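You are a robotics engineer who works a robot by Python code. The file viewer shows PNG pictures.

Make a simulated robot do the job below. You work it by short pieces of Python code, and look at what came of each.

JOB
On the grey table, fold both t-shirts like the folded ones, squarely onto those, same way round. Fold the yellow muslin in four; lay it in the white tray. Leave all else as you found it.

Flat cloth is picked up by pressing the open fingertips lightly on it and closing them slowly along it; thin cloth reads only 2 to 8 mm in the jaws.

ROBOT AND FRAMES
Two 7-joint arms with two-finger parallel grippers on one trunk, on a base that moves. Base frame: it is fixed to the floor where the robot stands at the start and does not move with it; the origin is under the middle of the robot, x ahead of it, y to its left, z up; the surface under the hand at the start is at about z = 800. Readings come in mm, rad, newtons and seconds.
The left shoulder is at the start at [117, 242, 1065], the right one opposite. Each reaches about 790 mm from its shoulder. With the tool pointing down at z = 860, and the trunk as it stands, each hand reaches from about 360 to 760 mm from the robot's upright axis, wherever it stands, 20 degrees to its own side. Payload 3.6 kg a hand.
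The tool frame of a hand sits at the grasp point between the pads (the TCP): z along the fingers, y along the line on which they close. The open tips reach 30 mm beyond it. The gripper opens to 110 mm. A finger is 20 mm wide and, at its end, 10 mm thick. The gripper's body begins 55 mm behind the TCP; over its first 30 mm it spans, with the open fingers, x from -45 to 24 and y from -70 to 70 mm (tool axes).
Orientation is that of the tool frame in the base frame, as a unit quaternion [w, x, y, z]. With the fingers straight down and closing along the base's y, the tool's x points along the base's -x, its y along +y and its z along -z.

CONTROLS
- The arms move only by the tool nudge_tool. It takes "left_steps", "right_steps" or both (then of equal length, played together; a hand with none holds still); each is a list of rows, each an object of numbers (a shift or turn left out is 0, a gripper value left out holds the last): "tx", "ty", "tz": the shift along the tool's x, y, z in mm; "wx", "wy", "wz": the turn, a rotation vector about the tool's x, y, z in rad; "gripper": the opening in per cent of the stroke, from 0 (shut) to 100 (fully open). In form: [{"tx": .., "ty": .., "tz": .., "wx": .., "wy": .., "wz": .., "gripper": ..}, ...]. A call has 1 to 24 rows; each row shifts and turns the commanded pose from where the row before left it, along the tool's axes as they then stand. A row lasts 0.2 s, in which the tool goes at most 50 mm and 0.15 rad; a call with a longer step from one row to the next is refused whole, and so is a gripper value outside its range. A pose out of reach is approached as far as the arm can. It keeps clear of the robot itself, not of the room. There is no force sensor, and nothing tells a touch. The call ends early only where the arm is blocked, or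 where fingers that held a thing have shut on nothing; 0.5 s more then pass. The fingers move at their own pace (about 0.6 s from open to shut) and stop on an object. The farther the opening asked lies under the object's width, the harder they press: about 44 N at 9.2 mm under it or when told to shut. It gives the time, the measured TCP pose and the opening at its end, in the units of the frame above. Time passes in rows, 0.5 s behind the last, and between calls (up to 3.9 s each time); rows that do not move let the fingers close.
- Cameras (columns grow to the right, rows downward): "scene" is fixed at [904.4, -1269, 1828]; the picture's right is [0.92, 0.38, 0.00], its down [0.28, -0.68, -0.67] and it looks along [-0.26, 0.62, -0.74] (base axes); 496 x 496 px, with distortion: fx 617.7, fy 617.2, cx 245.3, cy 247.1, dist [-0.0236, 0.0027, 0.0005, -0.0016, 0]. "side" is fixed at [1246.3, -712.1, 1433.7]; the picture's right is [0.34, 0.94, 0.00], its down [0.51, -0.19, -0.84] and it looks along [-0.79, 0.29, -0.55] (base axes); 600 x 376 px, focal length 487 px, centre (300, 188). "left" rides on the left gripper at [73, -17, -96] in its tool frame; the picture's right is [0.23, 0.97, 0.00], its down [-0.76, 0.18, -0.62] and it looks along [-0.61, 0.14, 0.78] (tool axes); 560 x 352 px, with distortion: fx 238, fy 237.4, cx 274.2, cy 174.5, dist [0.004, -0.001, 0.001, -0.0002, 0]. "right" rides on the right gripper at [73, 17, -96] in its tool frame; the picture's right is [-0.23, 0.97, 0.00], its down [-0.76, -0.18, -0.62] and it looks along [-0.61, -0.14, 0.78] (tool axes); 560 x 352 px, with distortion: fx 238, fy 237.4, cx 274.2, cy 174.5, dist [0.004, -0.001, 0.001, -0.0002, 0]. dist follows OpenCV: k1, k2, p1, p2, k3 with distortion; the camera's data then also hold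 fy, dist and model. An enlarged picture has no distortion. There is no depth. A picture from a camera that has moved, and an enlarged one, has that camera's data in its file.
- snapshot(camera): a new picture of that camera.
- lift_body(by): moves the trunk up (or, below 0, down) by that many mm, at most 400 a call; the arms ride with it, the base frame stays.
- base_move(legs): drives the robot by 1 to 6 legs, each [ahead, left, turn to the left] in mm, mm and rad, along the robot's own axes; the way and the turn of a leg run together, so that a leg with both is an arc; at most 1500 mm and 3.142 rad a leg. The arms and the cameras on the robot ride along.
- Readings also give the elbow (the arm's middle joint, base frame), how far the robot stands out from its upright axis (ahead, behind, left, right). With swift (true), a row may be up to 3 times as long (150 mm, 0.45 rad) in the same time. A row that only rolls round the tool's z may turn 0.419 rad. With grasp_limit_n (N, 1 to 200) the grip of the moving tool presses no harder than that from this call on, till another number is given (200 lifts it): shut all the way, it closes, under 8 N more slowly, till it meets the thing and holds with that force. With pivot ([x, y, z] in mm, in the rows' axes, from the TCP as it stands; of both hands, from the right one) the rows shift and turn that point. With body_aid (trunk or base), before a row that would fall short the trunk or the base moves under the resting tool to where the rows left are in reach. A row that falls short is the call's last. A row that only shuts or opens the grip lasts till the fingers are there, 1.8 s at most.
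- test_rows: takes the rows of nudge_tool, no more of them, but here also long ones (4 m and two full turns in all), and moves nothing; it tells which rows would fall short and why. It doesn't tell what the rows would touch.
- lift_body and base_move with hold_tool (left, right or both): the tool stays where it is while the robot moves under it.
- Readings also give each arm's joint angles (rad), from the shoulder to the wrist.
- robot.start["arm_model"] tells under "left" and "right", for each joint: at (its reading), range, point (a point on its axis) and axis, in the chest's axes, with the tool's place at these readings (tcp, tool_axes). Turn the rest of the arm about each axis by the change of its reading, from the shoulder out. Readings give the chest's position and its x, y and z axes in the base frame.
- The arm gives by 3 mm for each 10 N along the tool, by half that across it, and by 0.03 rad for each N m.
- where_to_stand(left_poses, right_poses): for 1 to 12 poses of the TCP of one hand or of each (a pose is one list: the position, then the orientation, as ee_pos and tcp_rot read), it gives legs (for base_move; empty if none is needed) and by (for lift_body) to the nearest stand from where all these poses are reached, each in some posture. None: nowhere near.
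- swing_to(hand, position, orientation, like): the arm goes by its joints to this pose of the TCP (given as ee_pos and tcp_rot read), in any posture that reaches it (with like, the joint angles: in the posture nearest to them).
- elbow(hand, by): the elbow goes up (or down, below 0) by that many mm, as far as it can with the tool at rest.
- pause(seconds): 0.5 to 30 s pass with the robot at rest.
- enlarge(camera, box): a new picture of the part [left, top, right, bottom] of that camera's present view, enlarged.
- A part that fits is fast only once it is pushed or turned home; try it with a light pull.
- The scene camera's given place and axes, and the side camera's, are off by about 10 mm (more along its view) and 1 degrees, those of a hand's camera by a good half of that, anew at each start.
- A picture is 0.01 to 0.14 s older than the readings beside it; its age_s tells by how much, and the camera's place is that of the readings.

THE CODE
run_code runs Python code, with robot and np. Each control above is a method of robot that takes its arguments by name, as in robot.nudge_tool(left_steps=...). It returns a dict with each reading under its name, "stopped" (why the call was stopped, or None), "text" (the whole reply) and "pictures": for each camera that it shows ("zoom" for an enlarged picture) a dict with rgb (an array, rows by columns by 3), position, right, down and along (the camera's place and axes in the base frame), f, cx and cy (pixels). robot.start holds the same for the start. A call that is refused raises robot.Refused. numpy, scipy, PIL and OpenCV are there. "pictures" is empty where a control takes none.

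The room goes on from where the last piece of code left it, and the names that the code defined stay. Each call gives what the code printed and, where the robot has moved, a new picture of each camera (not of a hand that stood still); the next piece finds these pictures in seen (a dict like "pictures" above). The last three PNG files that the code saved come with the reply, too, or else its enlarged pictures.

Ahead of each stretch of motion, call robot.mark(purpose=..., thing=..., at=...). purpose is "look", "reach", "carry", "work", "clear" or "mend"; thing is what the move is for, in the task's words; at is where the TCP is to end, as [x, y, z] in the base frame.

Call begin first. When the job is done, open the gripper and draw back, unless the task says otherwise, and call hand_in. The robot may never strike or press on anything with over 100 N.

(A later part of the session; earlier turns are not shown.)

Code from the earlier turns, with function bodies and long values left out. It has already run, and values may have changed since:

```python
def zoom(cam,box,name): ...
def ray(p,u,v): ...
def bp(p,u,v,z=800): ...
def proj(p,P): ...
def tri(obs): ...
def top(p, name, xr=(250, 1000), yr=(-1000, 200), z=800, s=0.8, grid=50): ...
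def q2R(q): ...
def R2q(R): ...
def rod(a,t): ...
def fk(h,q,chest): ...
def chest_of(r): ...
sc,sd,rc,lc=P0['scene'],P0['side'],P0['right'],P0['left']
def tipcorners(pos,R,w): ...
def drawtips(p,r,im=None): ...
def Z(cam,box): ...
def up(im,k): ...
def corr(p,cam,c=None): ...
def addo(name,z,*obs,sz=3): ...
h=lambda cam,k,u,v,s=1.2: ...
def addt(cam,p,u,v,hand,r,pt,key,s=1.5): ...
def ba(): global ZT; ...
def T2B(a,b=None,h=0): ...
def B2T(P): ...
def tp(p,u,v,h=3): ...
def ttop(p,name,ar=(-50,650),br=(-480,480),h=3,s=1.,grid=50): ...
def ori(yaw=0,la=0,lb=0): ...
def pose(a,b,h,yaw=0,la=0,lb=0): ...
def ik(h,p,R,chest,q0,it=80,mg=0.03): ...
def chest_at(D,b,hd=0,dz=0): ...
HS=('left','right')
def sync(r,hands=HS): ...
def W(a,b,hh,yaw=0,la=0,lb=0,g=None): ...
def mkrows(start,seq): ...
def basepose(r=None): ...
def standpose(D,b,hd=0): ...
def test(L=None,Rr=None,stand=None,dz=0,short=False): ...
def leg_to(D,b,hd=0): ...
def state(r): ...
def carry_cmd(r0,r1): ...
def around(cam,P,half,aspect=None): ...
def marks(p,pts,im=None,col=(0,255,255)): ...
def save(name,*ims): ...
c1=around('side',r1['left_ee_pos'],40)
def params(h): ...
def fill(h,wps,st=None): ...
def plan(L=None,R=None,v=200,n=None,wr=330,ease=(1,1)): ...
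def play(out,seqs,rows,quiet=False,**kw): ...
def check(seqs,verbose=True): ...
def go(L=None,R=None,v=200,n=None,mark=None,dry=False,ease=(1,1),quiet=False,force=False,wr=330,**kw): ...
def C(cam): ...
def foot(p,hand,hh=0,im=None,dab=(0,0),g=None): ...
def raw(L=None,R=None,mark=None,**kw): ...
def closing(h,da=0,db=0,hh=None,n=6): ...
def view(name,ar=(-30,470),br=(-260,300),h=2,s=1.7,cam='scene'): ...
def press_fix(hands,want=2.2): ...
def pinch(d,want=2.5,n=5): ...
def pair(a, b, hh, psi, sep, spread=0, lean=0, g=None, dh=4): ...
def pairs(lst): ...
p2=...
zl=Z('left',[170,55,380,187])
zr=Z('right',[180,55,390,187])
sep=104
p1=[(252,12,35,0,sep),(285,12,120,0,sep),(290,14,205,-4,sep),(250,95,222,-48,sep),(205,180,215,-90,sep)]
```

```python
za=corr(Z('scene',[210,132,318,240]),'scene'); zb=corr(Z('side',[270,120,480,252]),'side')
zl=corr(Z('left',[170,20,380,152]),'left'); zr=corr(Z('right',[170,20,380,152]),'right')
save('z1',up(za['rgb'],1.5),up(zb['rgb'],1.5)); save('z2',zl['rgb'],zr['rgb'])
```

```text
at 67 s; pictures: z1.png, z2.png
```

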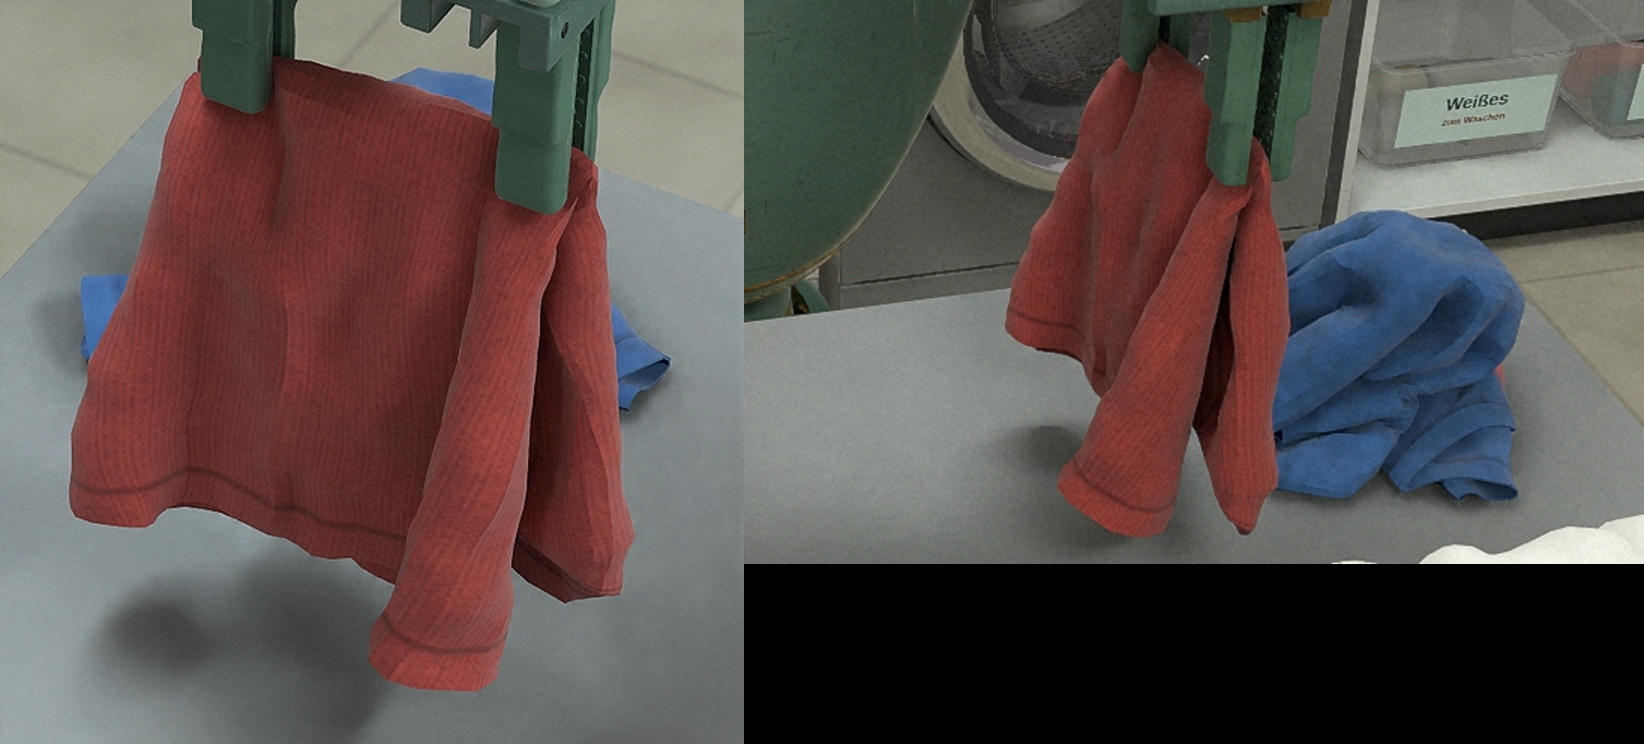

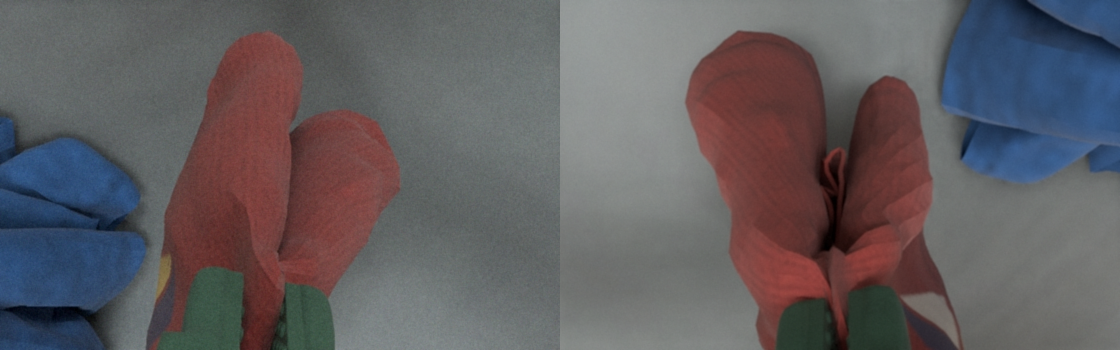

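```python
def T3(*obs):
    X,e=tri(obs); return B2T(X).round(0),[x.tolist() for x in e]
k=1.5
print('hem far',T3((za,455/k,690/k),(zb,(1135-744)/k,536/k)))
print('hem near',T3((za,75/k,515/k),(zb,(1012-744)/k,338/k)))
print('shoulder far',T3((za,621/k,596/k),(zb,(1245-744)/k,535/k)))
print('collar far',T3((za,568/k,602/k),(zb,(1208-744)/k,482/k)))
print('tipL',T3((za,560/k,212/k),(zb,(1235-744)/k,186/k)),'tipR',T3((za,262/k,112/k),(zb,(1135-744)/k,70/k)))
```

```text
hem far (array([254., 151.,  27.]), [[-0.0, -3.7], [-1.4, 2.3]])
hem near (array([119., 134.,  51.]), [[-0.1, 3.6], [1.2, -2.0]])
shoulder far (array([295., 186.,  57.]), [[-0.0, 1.3], [0.5, -0.8]])
collar far (array([284., 168.,  74.]), [[0.5, -12.5], [-5.0, 7.8]])
tipL (array([267., 175., 216.]), [[0.2, -1.9], [-0.8, 1.2]]) tipR (array([170., 167., 221.]), [[0.1, -1.0], [-0.4, 0.6]])
at 67 s; pictures: none, as the robot has not moved
```

```python
for ln,a0 in ((-30,200),(-25,195),(-18,190)):
    p=[(205,163,187,-90,sep,0,0),(a0,118,156,-90,sep,0,ln*.35),(a0,48,84,-90,sep,0,ln*.8),(a0,-2,22,-90,sep,0,ln)]
    if go(**pairs(p),v=130,dry=True): break
print(ln,a0)
r=go(**pairs(p),v=130,mark=('work','red t-shirt'))
z=view('t1',ar=(60,340),br=(-80,260),h=12,s=2); save('z1',up(Z('scene',[165,170,325,320])['rgb'],1.5),up(Z('side',[220,150,400,290])['rgb'],1.3))
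```

```text
test: 13 rows; every row is in reach
-30 200
13 rows
t=70.4 base D=310 b=15 hd=0.5 chest z=1069
 left tip [251.5  -1.9  22.6] err [-0.5  0.1  0.6] rot 0.003 grip 7.2 elbow [ 91. 127. 251.] q [ 1.82 -0.33 -1.75  0.76  2.36 -2.43 -1.15]
 right tip [148.1  -2.8  27.1] err [ 0.2 -0.7  1.1] rot 0.003 grip 3.6 elbow [  69. -390.  202.] q [ 1.6   0.64 -1.44  2.05  1.86 -1.34  1.75]
at 70 s; pictures: scene, right, left, side, t1.png, z1.png
```

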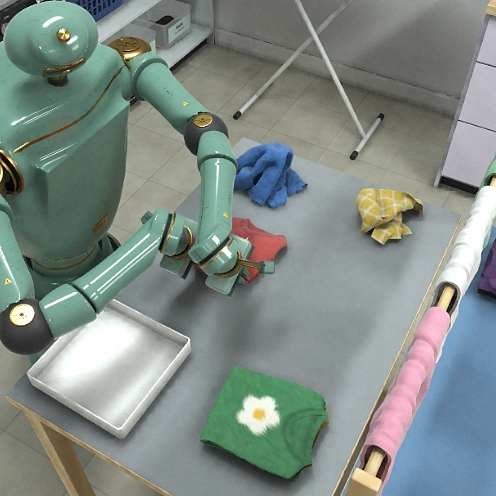

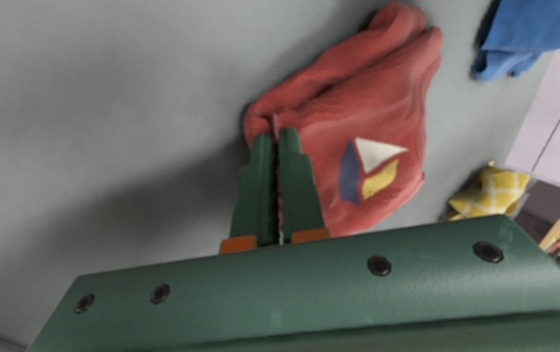

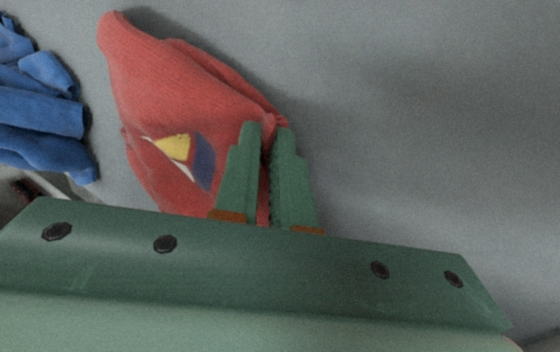

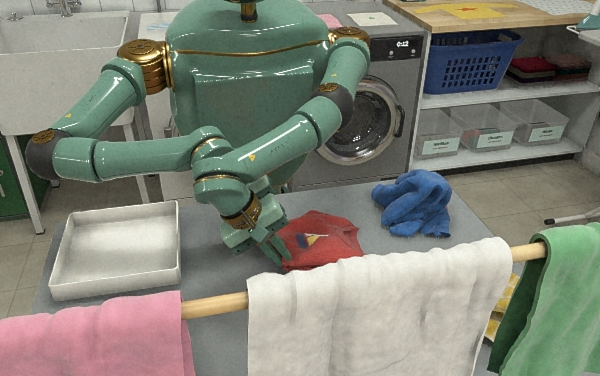

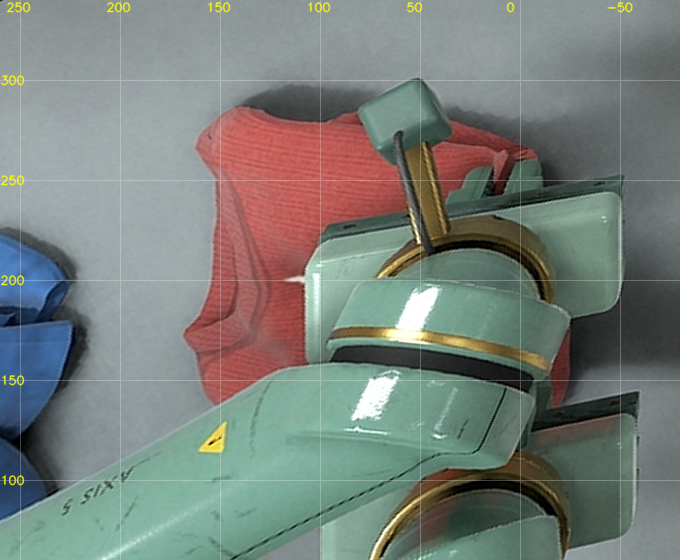

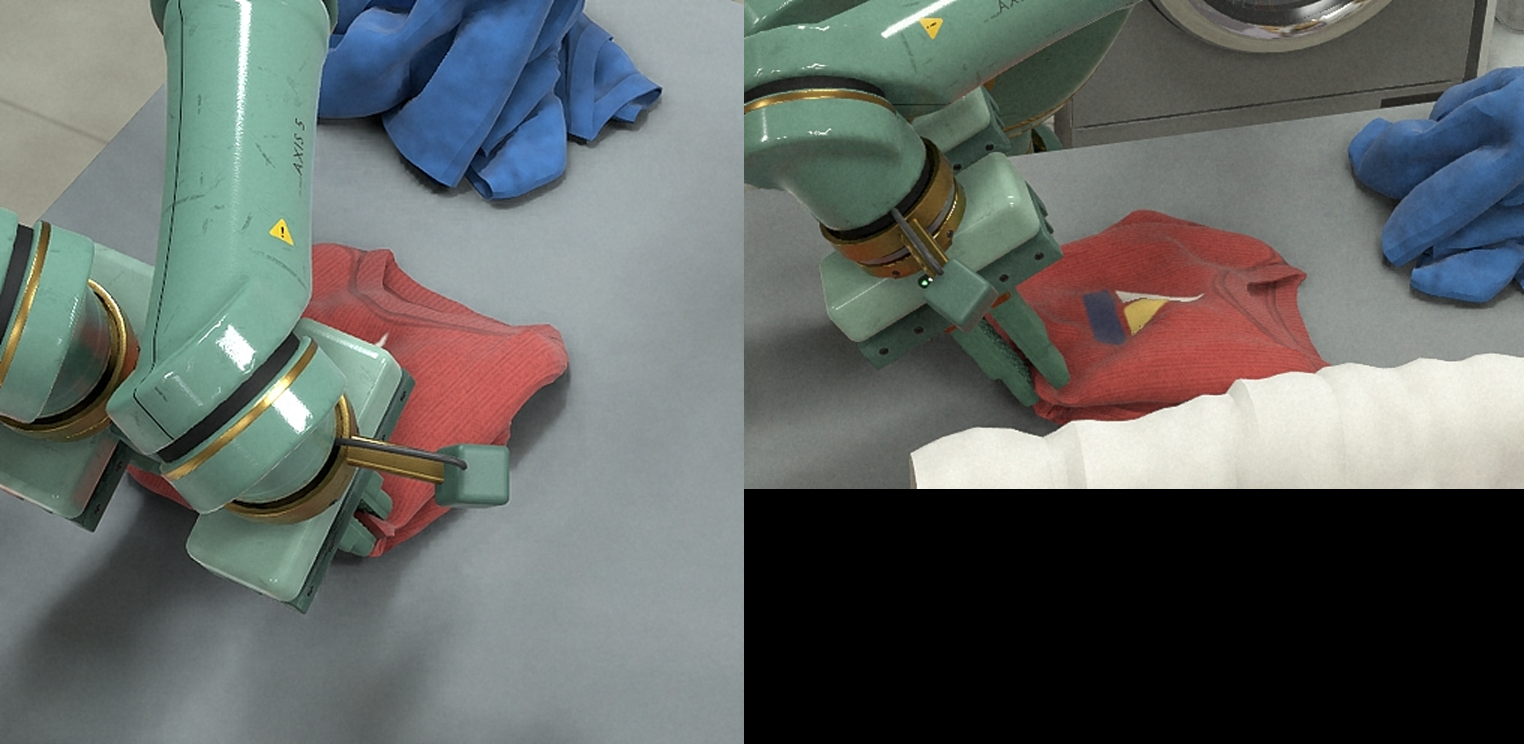

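```python
zl=corr(Z('left',[60,0,330,225]),'left'); zr=corr(Z('right',[220,0,480,240]),'right')
save('z1',up(zl['rgb'],1.7),up(zr['rgb'],1.7))
zs=corr(Z('side',[265,195,385,275]),'side'); save('z2',up(zs['rgb'],1.5))
```

```text
at 70 s; pictures: z1.png, z2.png
```

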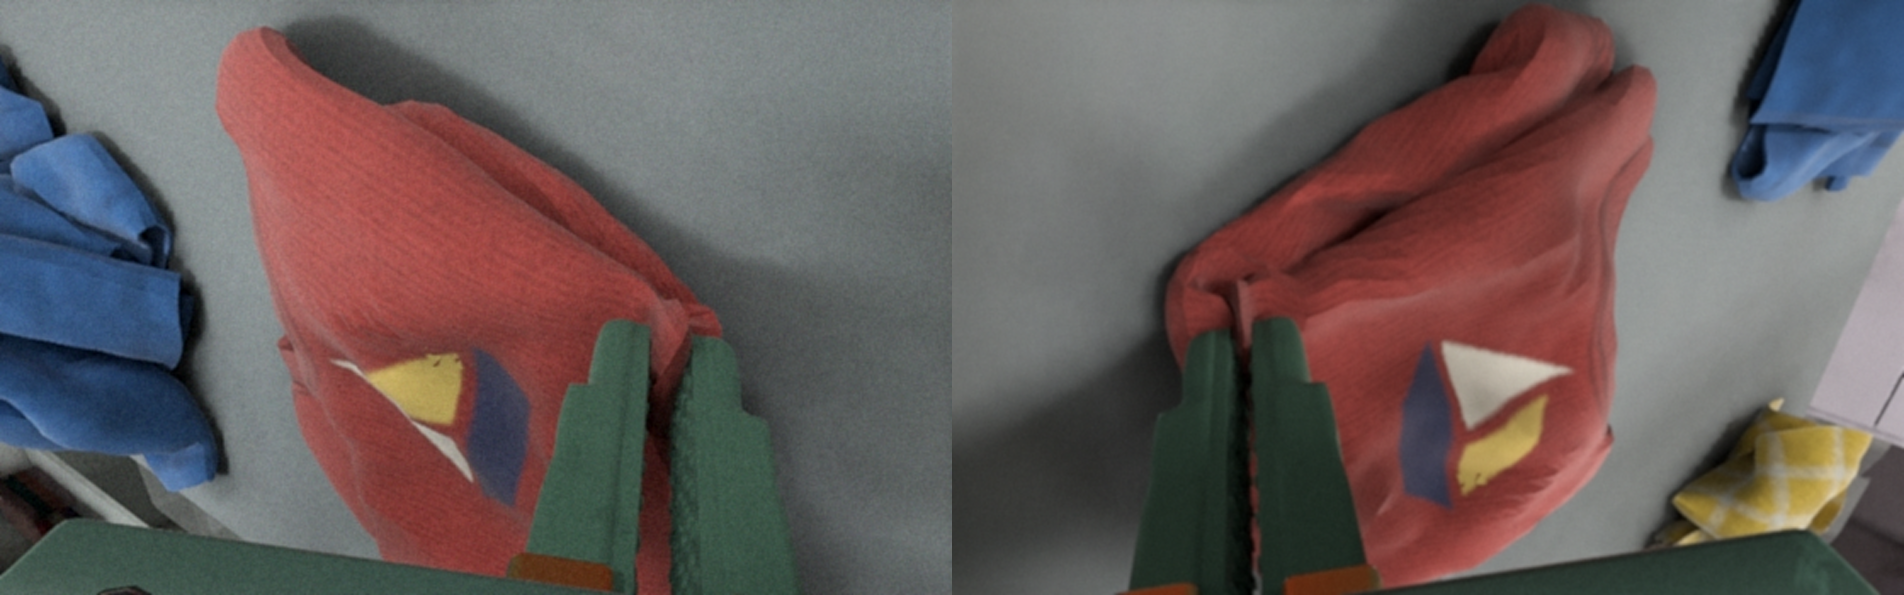

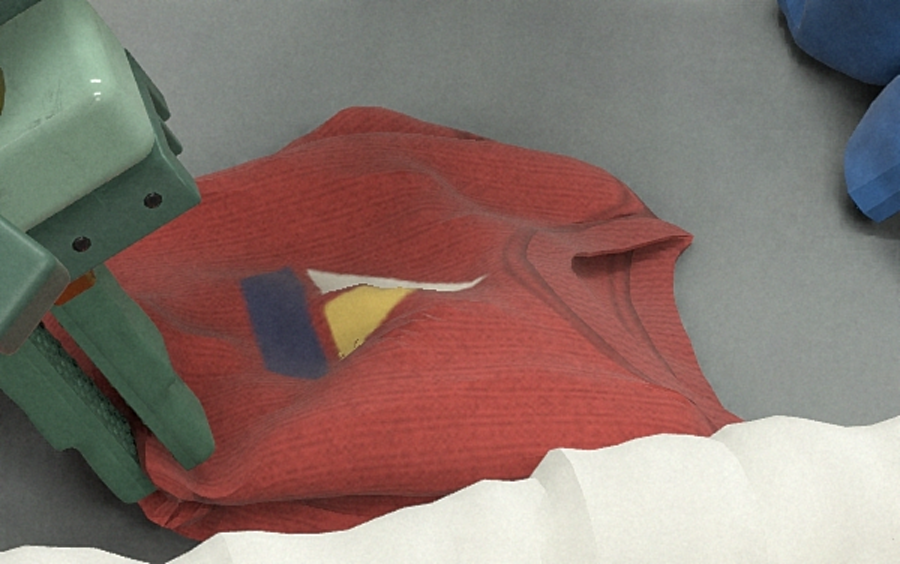

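```python
pA=[(200,25,70,-90,sep,0,-20),(198,45,160,-90,sep,0,-8),(195,10,228,-90,sep,0,0),(192,-70,222,-90,sep,0,0)]
pB=[(192,-60,178,-90,sep,0,0),(192,-5,160,-90,sep,0,0),(192,45,133,-90,sep),(192,100,80,-90,sep),(192,152,24,-90,sep)]
if go(**pairs(pA+pB),v=300,dry=True):
    r=go(**pairs(pA),v=170,mark=('mend','red t-shirt'))
    za=corr(Z('scene',[150,190,290,330]),'scene'); zb=corr(Z('side',[170,130,380,280]),'side')
    save('z1',up(za['rgb'],1.3),up(zb['rgb'],1.5))
```

```text
test: 17 rows; every row is in reach
11 rows
t=73.1 base D=310 b=15 hd=0.5 chest z=1070
 left tip [243.5 -69.9 222.5] err [-0.5 -0.1  0.5] rot 0.006 grip 7.2 elbow [ 87. 159. 363.] q [ 2.16 -0.22 -1.42  0.82  2.61 -2.34 -1.2 ]
 right tip [139.8 -70.5 226.8] err [-0.2 -0.6  0.8] rot 0.002 grip 3.2 elbow [  61. -347.  408.] q [ 2.36  0.48 -1.59  1.84  2.75 -2.04  2.07]
at 73 s; pictures: scene, right, left, side, z1.png
```

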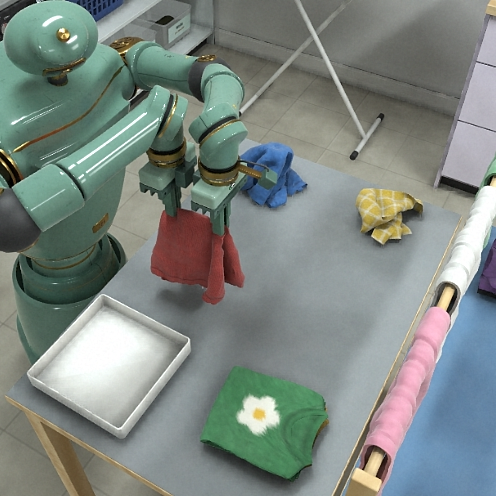

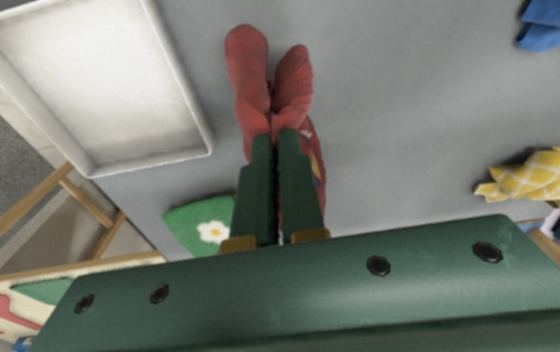

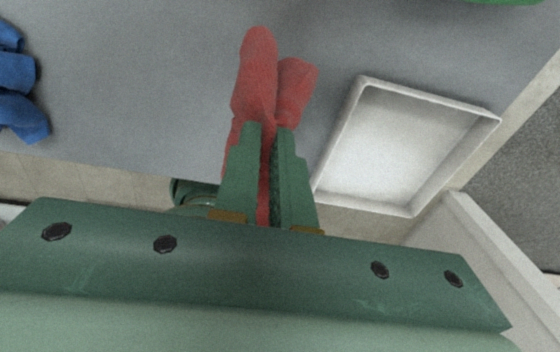

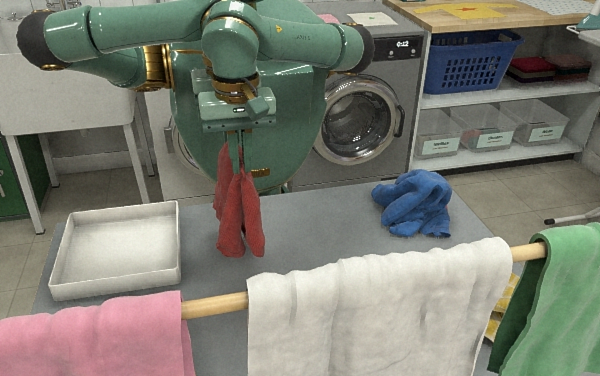

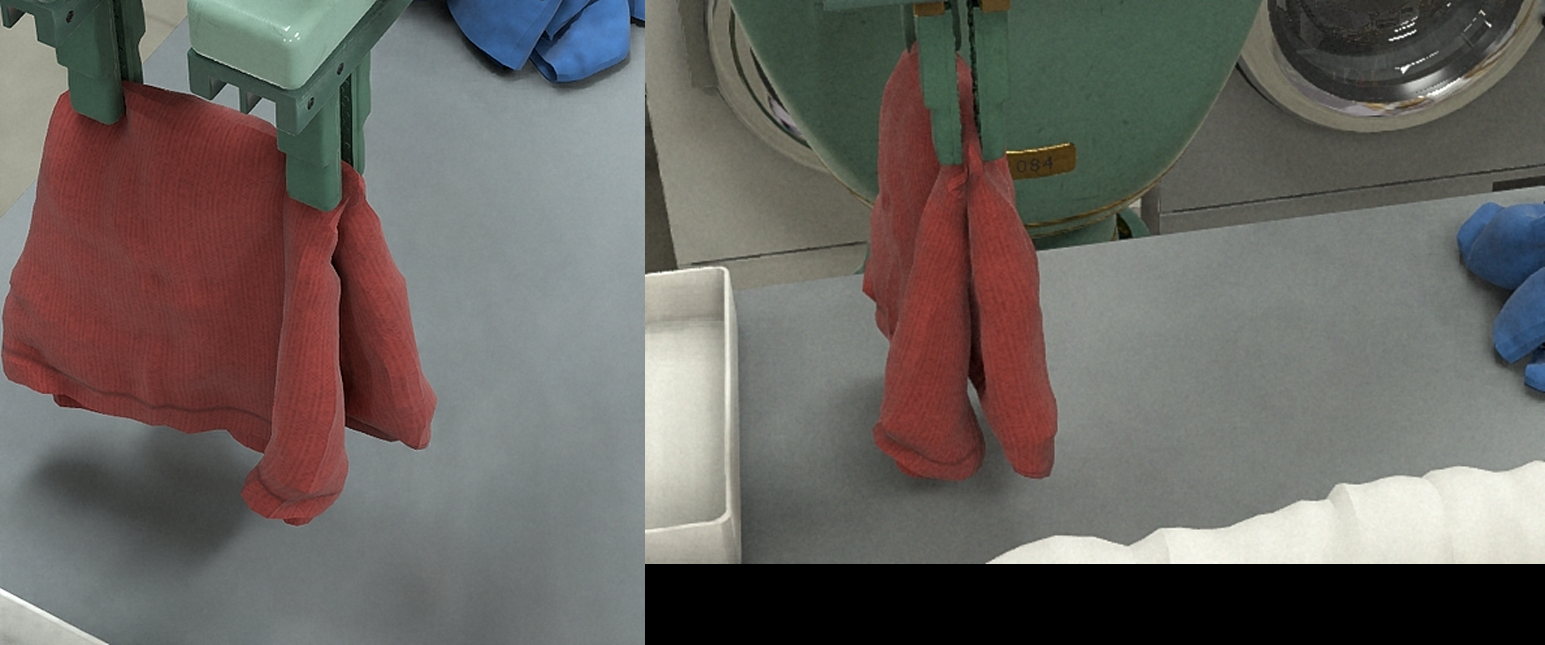

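```python
print('collar far',T3((za,425/1.3,448/1.3),(zb,(1040-645)/1.5,478/1.5)))
print('hem far',T3((za,300/1.3,523/1.3),(zb,(950-645)/1.5,479/1.5)))
print('hem near',T3((za,3/1.3,370/1.3),(zb,(864-645)/1.5,290/1.5)))
print('tipL',T3((za,338/1.3,209/1.3),(zb,(950-645)/1.5,165/1.5)))
print('plate',B2T(tri([(corr(c1,'side'),187,356),(corr(sc,'scene'),100,224)])[0]))
```

```text
collar far (array([279., -49.,  60.]), [[-0.2, -2.4], [-1.0, 1.7]])
hem far (array([239., -90.,  30.]), [[-0.7, -6.4], [-2.6, 4.3]])
hem near (array([ 100., -113.,   62.]), [[0.8, 9.9], [3.6, -6.1]])
tipL (array([255., -77., 224.]), [[-0.0, -1.8], [-0.7, 1.2]])
plate [-149.8059994    12.99100312  -30.67541882]
at 73 s; pictures: none, as the robot has not moved
```

```python
pB=[(192,-72,185,-90,sep),(192,-55,161,-90,sep),(192,20,150,-90,sep),(192,72,122,-90,sep),(192,128,68,-90,sep),(192,165,24,-90,sep)]
r=go(**pairs(pB),v=150,mark=('mend','red t-shirt'))
z=view('t1',ar=(60,340),br=(-80,260),h=12,s=2); save('z1',up(Z('scene',[165,170,325,320])['rgb'],1.5),up(Z('side',[240,160,400,280])['rgb'],1.4))
```

```text
14 rows
t=77.8 base D=310 b=15 hd=0.5 chest z=1069
 left tip [244.  165.1  24.4] err [-0.1  0.1  0.4] rot 0.005 grip 7.2 elbow [ 77. 401. 216.] q [ 1.65  0.57 -1.36  1.67  2.12 -2.08 -1.38]
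 right tip [139.7 164.6  28.4] err [-0.4 -0.5  0.4] rot 0.006 grip 3.6 elbow [ 101. -122.  282.] q [ 1.92 -0.26 -1.7   1.29  2.21 -1.73  2.07]
at 78 s; pictures: scene, right, left, side, t1.png, z1.png
```

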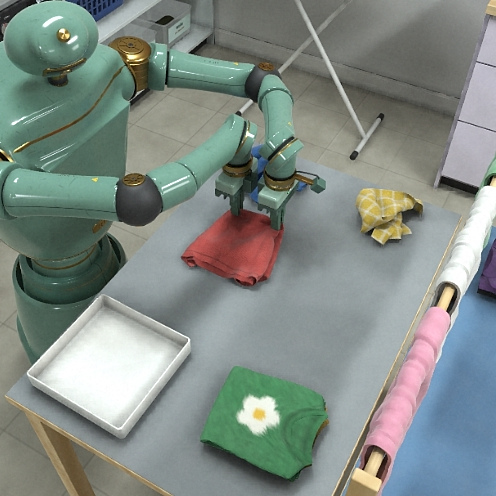

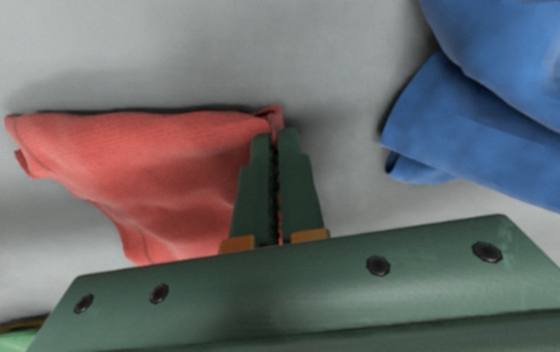

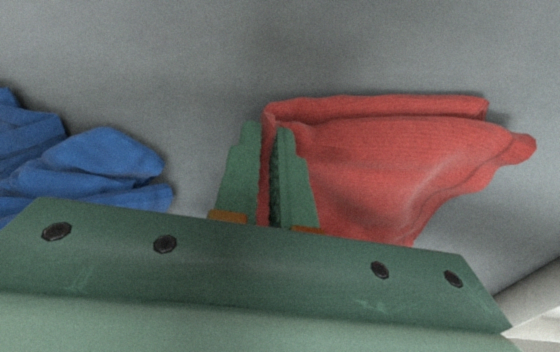

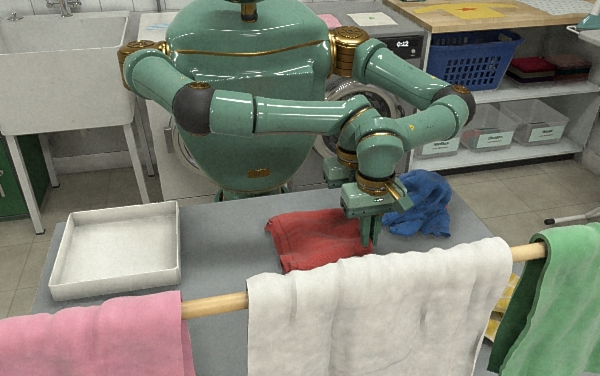

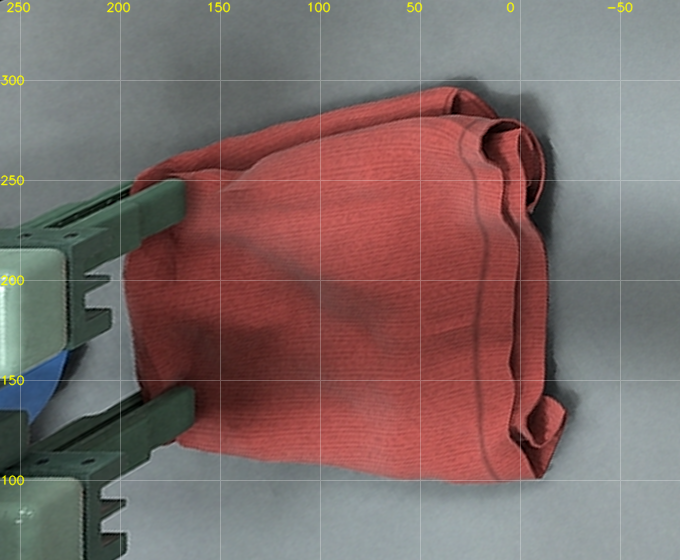

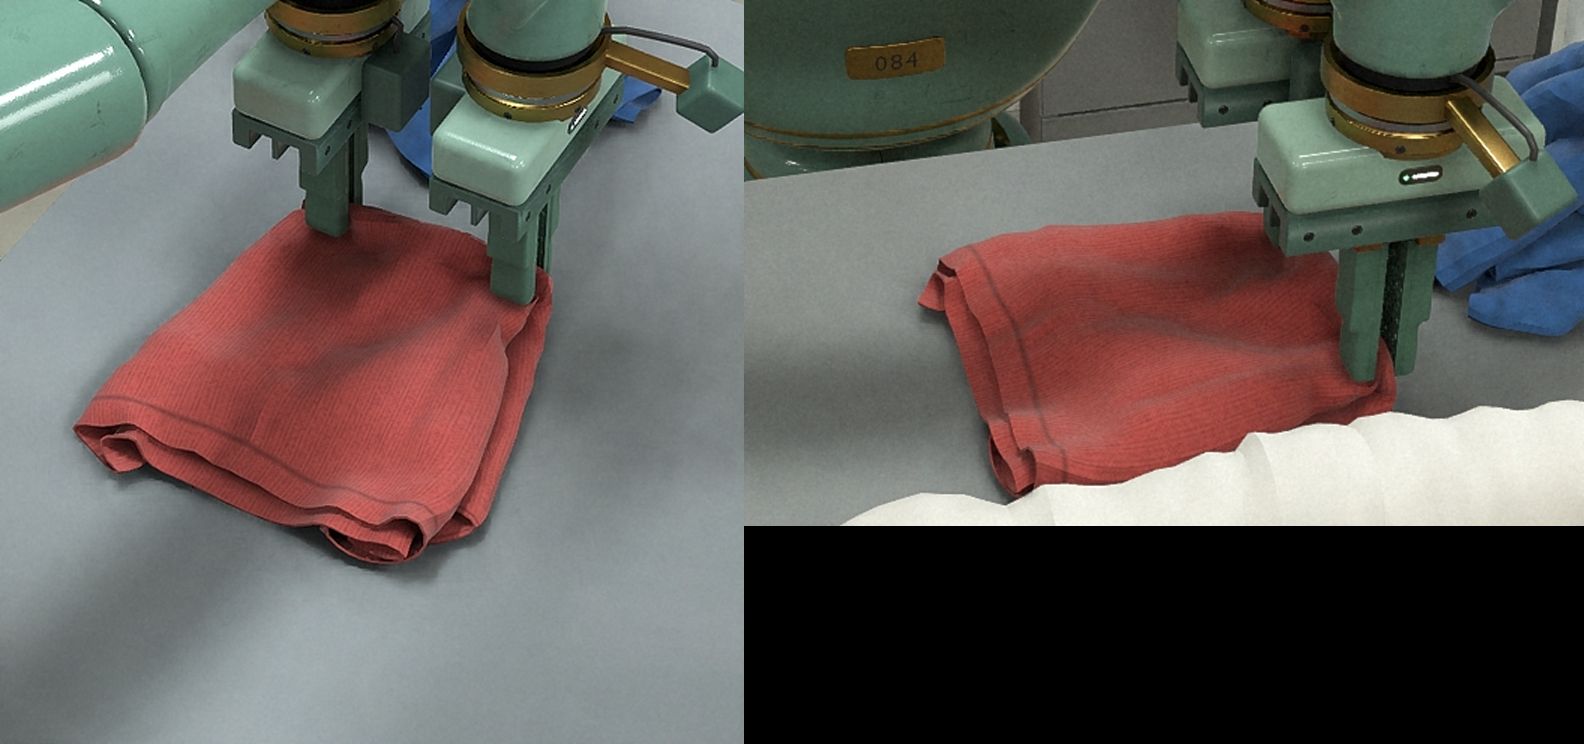

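```python
za=corr(Z('scene',[175,222,285,295]),'scene'); zb=corr(Z('side',[255,205,345,275]),'side')
save('z1',up(za['rgb'],2))
zl=corr(Z('left',[370,80,560,260]),'left'); zr=corr(Z('right',[0,95,190,275]),'right')
save('z2',up(zl['rgb'],1.5),up(zr['rgb'],1.5)); save('z3',up(zb['rgb'],1.5))
```

```text
at 78 s; pictures: z1.png, z2.png, z3.png
```

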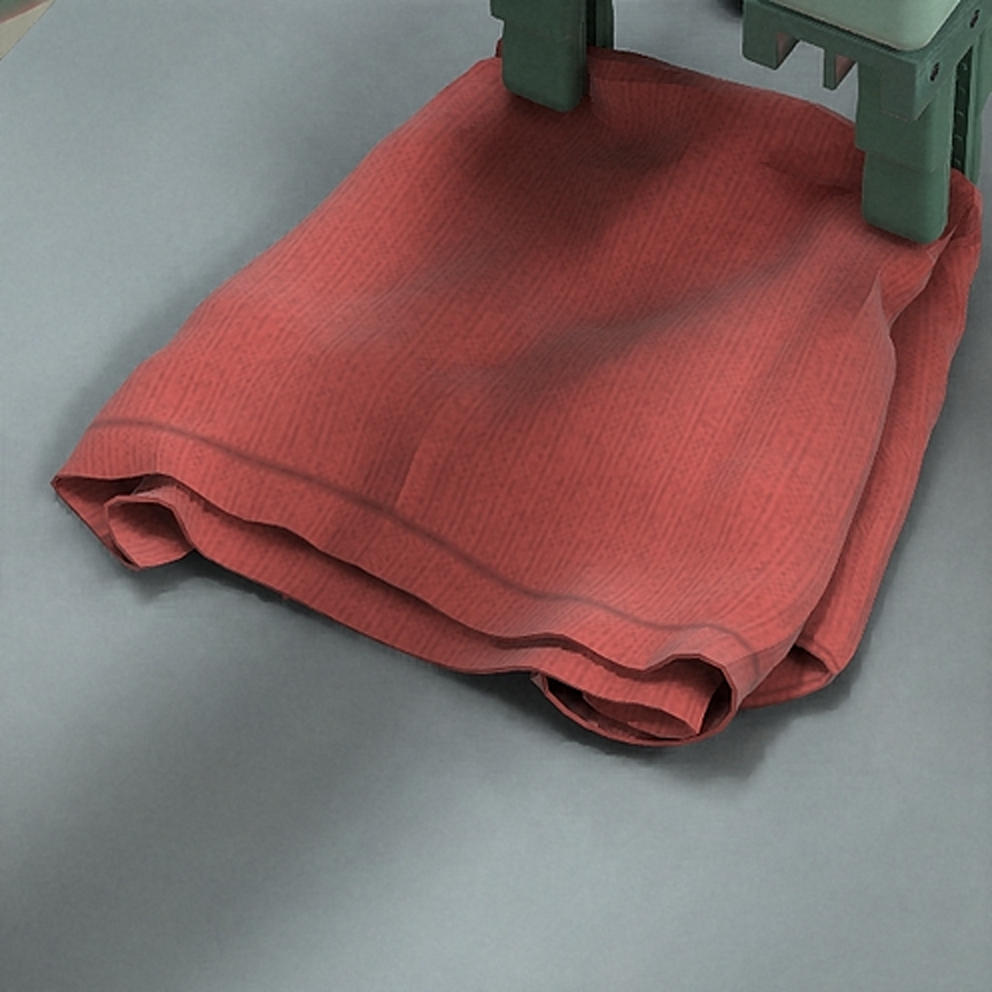

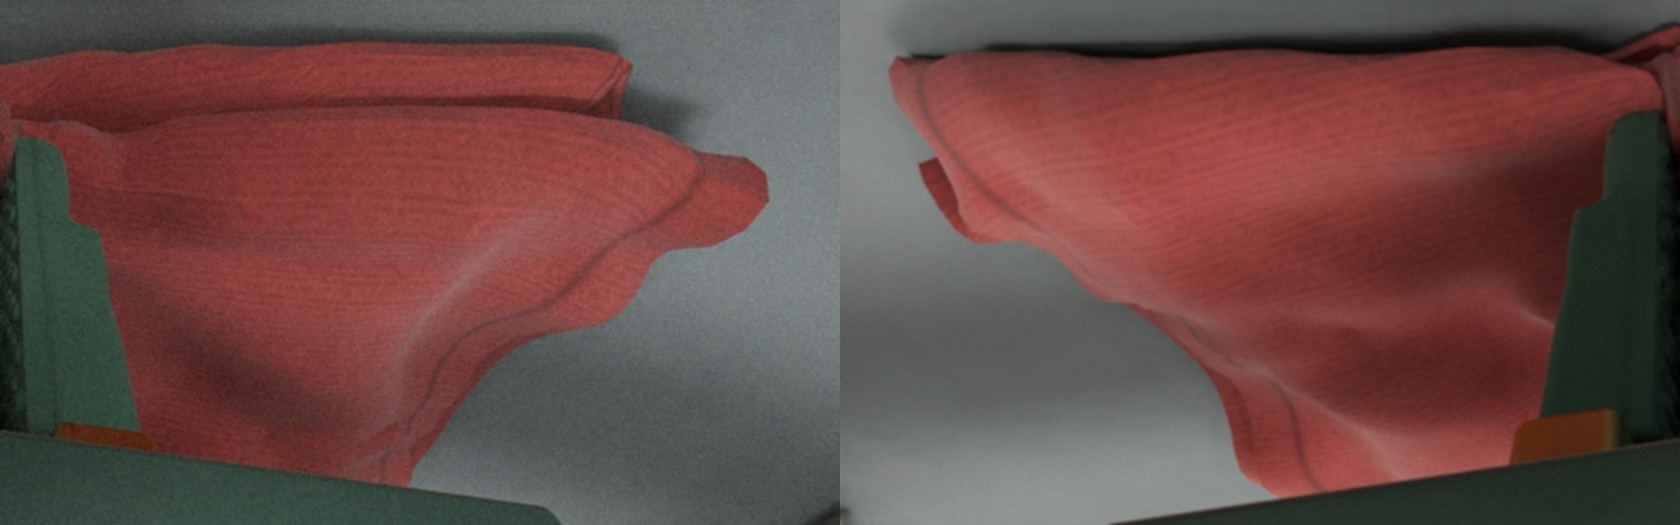

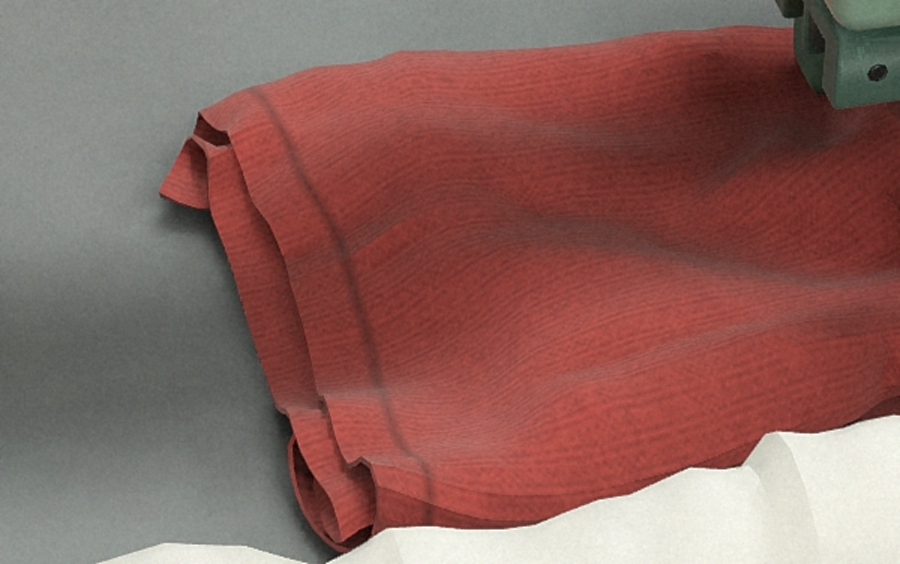

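```python
def tpairs(lst,stand=None,pre=None):
    d=pairs(lst); L=[W(*x) for x in (pre['L'] if pre else [])+d['L']]; Rr=[W(*x) for x in (pre['R'] if pre else [])+d['R']]
    return test(L,Rr,stand)
pth=[(192,165,90,-90,sep),(200,120,120,-45,130),(210,100,120,0,130),(200,130,110,45,130),(192,168,60,90,sep,0,5),(192,168,5,90,sep,0,5),(192,140,120,90,sep),(192,110,215,90,sep),(100,50,220,45,sep),(10,20,220,0,sep),(20,20,160,0,sep),(240,20,24,0,sep)]
tpairs(pth)
```

```text
every row is in reach
at 78 s; pictures: scene, side
```

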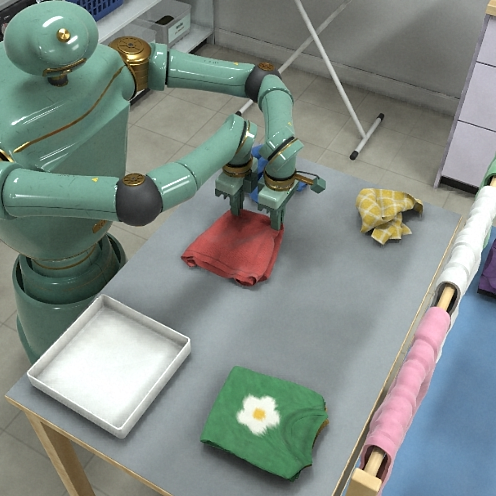

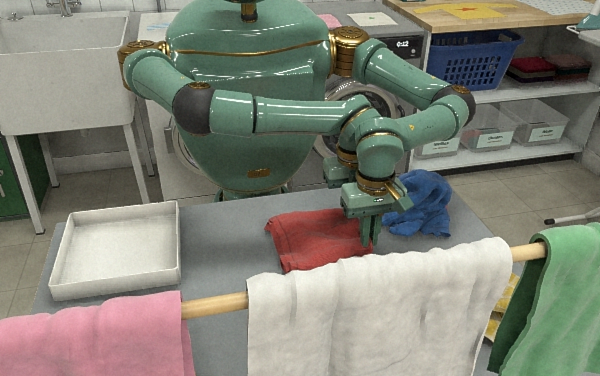

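```python
robot.mark(purpose='clear',thing='red t-shirt',at=[float(x) for x in W(244,168,60,-180)[0]])
r=raw(**pairs([(192,166,22,-90,sep,0,0,24),(192,168,26,-90,sep,0,0,30),(192,170,40,-90,sep,0,0,32),(192,168,62,-88,sep+4,0,0,34)]),quiet=True)
r=go(**pairs([(200,135,100,-50,125,0,0,38),(210,112,110,0,130,0,0,38),(200,135,100,45,125,0,2,38),(190,168,55,90,sep+4,0,4,40)]),v=230,ease=(0,1),mark=('reach','red t-shirt'))
pl,pr=C('left'),C('right')
zl=corr(Z('left',[150,65,400,222]),'left'); zr=corr(Z('right',[160,55,410,212]),'right')
save('z2',foot(zl,'left',5),foot(zr,'right',9)); z=view('t1',ar=(60,340),br=(-80,260),h=12,s=2)
```

```text
24 rows
t=84.4 base D=310 b=15 hd=0.5 chest z=1069
 left tip [135.9 168.6  55.2] err [0.  0.6 0.2] rot 0.004 grip 39.6 elbow [ 52. 409. 380.] q [ 2.33  0.6  -2.09  2.11  2.23 -1.48  1.79]
 right tip [244.5 167.4  60. ] err [ 0.4 -0.8  1. ] rot 0.005 grip 39.6 elbow [ 79. -80. 220.] q [ 1.63 -0.41 -1.01  0.76  1.77 -2.22 -1.31]
at 84 s; pictures: scene, right, left, side, z2.png, t1.png
```

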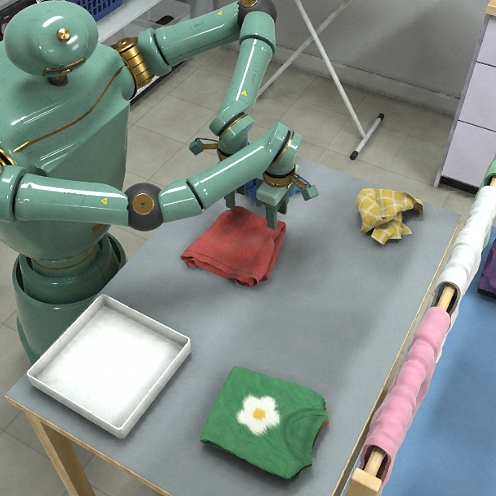

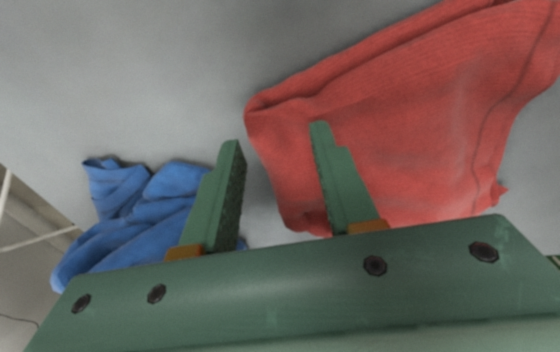

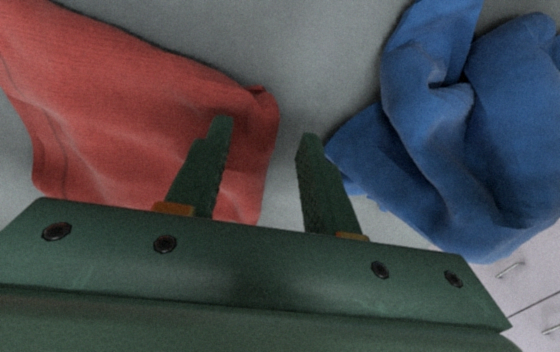

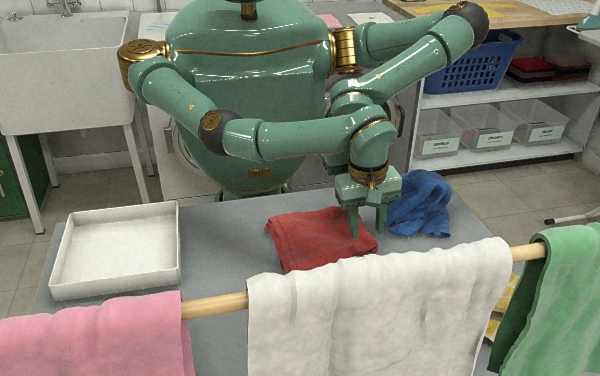

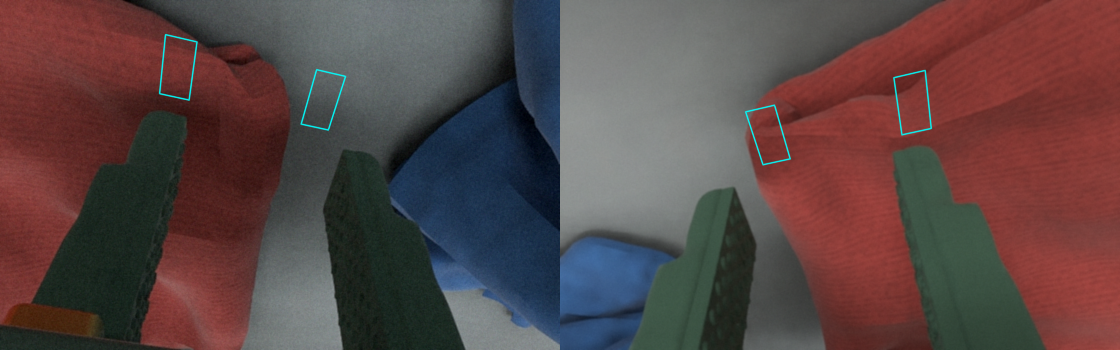

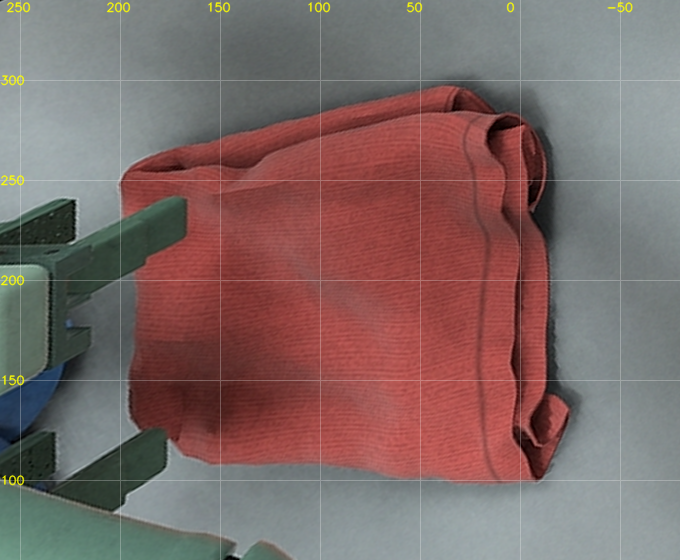

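```python
print('L fold',tp(zl,290,110,12),tp(zl,262,250,12),tp(zl,247,340,12),'side',tp(zl,200,42,12),tp(zl,120,10,12))
print('R fold',tp(zr,187,135,16),tp(zr,215,215,16),tp(zr,265,340,16),'top side',tp(zr,290,98,24),'bottom side',tp(zr,290,62,10))
for la in (4,8,12):
    print(la); go(L=[(137,165,25,0,0,0),(137,165,2,0,0,0),(137,153,2)],R=[(238,176,30,180,0,la),(238,176,6,180,0,la),(238,164,6)],dry=True)
```

```text
L fold [139.1 182.2  12. ] [200.5 185.9  12. ] [255.7 190.6  12. ] side [123.  149.8  12. ] [118.7 126.1  12. ]
R fold [248.2 197.6  16. ] [215.8 197.1  16. ] [147.1 193.4  16. ] top side [256.9 160.9  24. ] bottom side [262.8 160.1  10. ]
4
test: 4 rows; every row is in reach
8
test: 4 rows; every row is in reach
12
test: 4 rows; every row is in reach
at 84 s; pictures: scene, side
```

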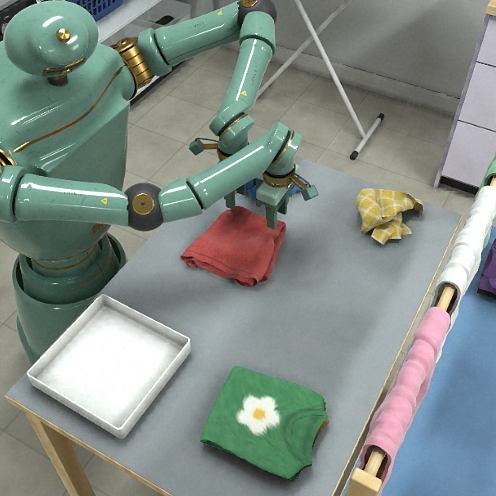

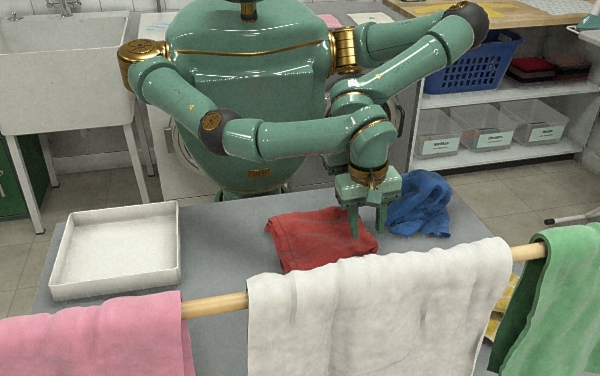

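```python
r=go(L=[(137,166,25,0,0,0),(137,166,2.5,0,0,0)],R=[(239,180,30,180,0,2),(239,180,7,180,0,2)],v=80,mark=('reach','red t-shirt'))
print(press_fix(HS))
if min(v[0] for v in press_fix(HS).values())>1.3:
    r=pinch({'left':(0,-13),'right':(0,-13)},2.3,6)
    zl=Z('left',[170,55,380,187]); zr=Z('right',[180,55,390,187]); save('z2',zl['rgb'],zr['rgb'])
```

```text
test: 6 rows; right hand would fall short: row 3 (row 3: joint 2 at its end (1 is at the shoulder); short by 10.0 mm and 0.017 rad; no clear posture reaches the last pose from here; it does with the base 0.0 mm ahead and 100.0 to the left; it does with the tool turned by [0.262, -0.035, 0.0] rad about the base axes; with body_aid the robot looks for a place from which the rows are in reach)
Traceback (most recent call last):
  File "code52", line 2, in <module>
    r=go(L=[(137,166,25,0,0,0),(137,166,2.5,0,0,0)],R=[(239,180,30,180,0,2),(239,180,7,180,0,2)],v=80,mark=('reach','red t-shirt'))
  File "code16", line 55, in go
    if not ok and not force: raise RuntimeError('not in reach')
                             ^^^^^^^^^^^^^^^^^^^^^^^^^^^^^^^^^^
RuntimeError: not in reach
at 84 s; pictures: scene, side
```

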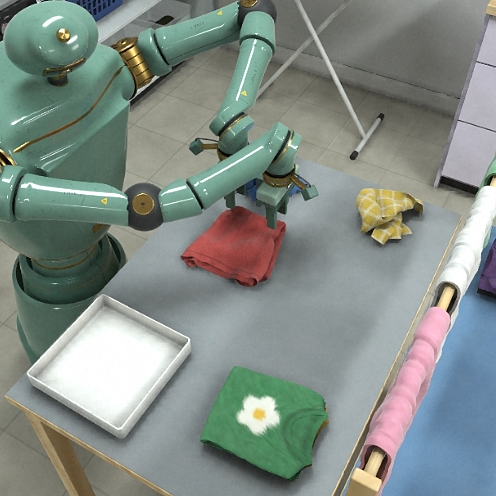

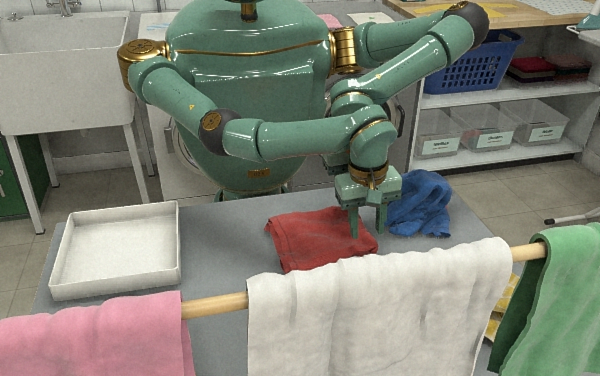

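```python
for lb in (5,6,7,8,10):
    L=[(137,166,25,0,0,0),(137,166,2.5,0,0,0)]; R=[(239,179,30,180,0,lb),(239,179,8,180,0,lb)]
    if go(L=L,R=R,v=80,dry=True): break
print(lb)
r=go(L=L,R=R,v=80,mark=('reach','red t-shirt'))
print(press_fix(HS))
```

```text
test: 6 rows; every row is in reach
5
6 rows
t=86.0 base D=310 b=15 hd=0.5 chest z=1071
 left tip [136.5 166.    5.3] err [-0.5  0.1  2.8] rot 0.003 grip 39.6 elbow [ 58. 420. 341.] q [ 2.18  0.64 -2.11  2.11  2.03 -1.36  1.77]
 right tip [239.3 178.2  14.7] err [ 0.1 -0.7  6.7] rot 0.009 grip 39.6 elbow [ 74. -77. 209.] q [ 1.59 -0.42 -1.16  0.72  1.73 -2.01 -1.42]
{'left': (np.float64(2.7999999999999545), np.float64(3.0999999999999543)), 'right': (np.float64(6.714159057247684), np.float64(12.514159057247685))}
at 86 s; pictures: scene, right, left, side
```

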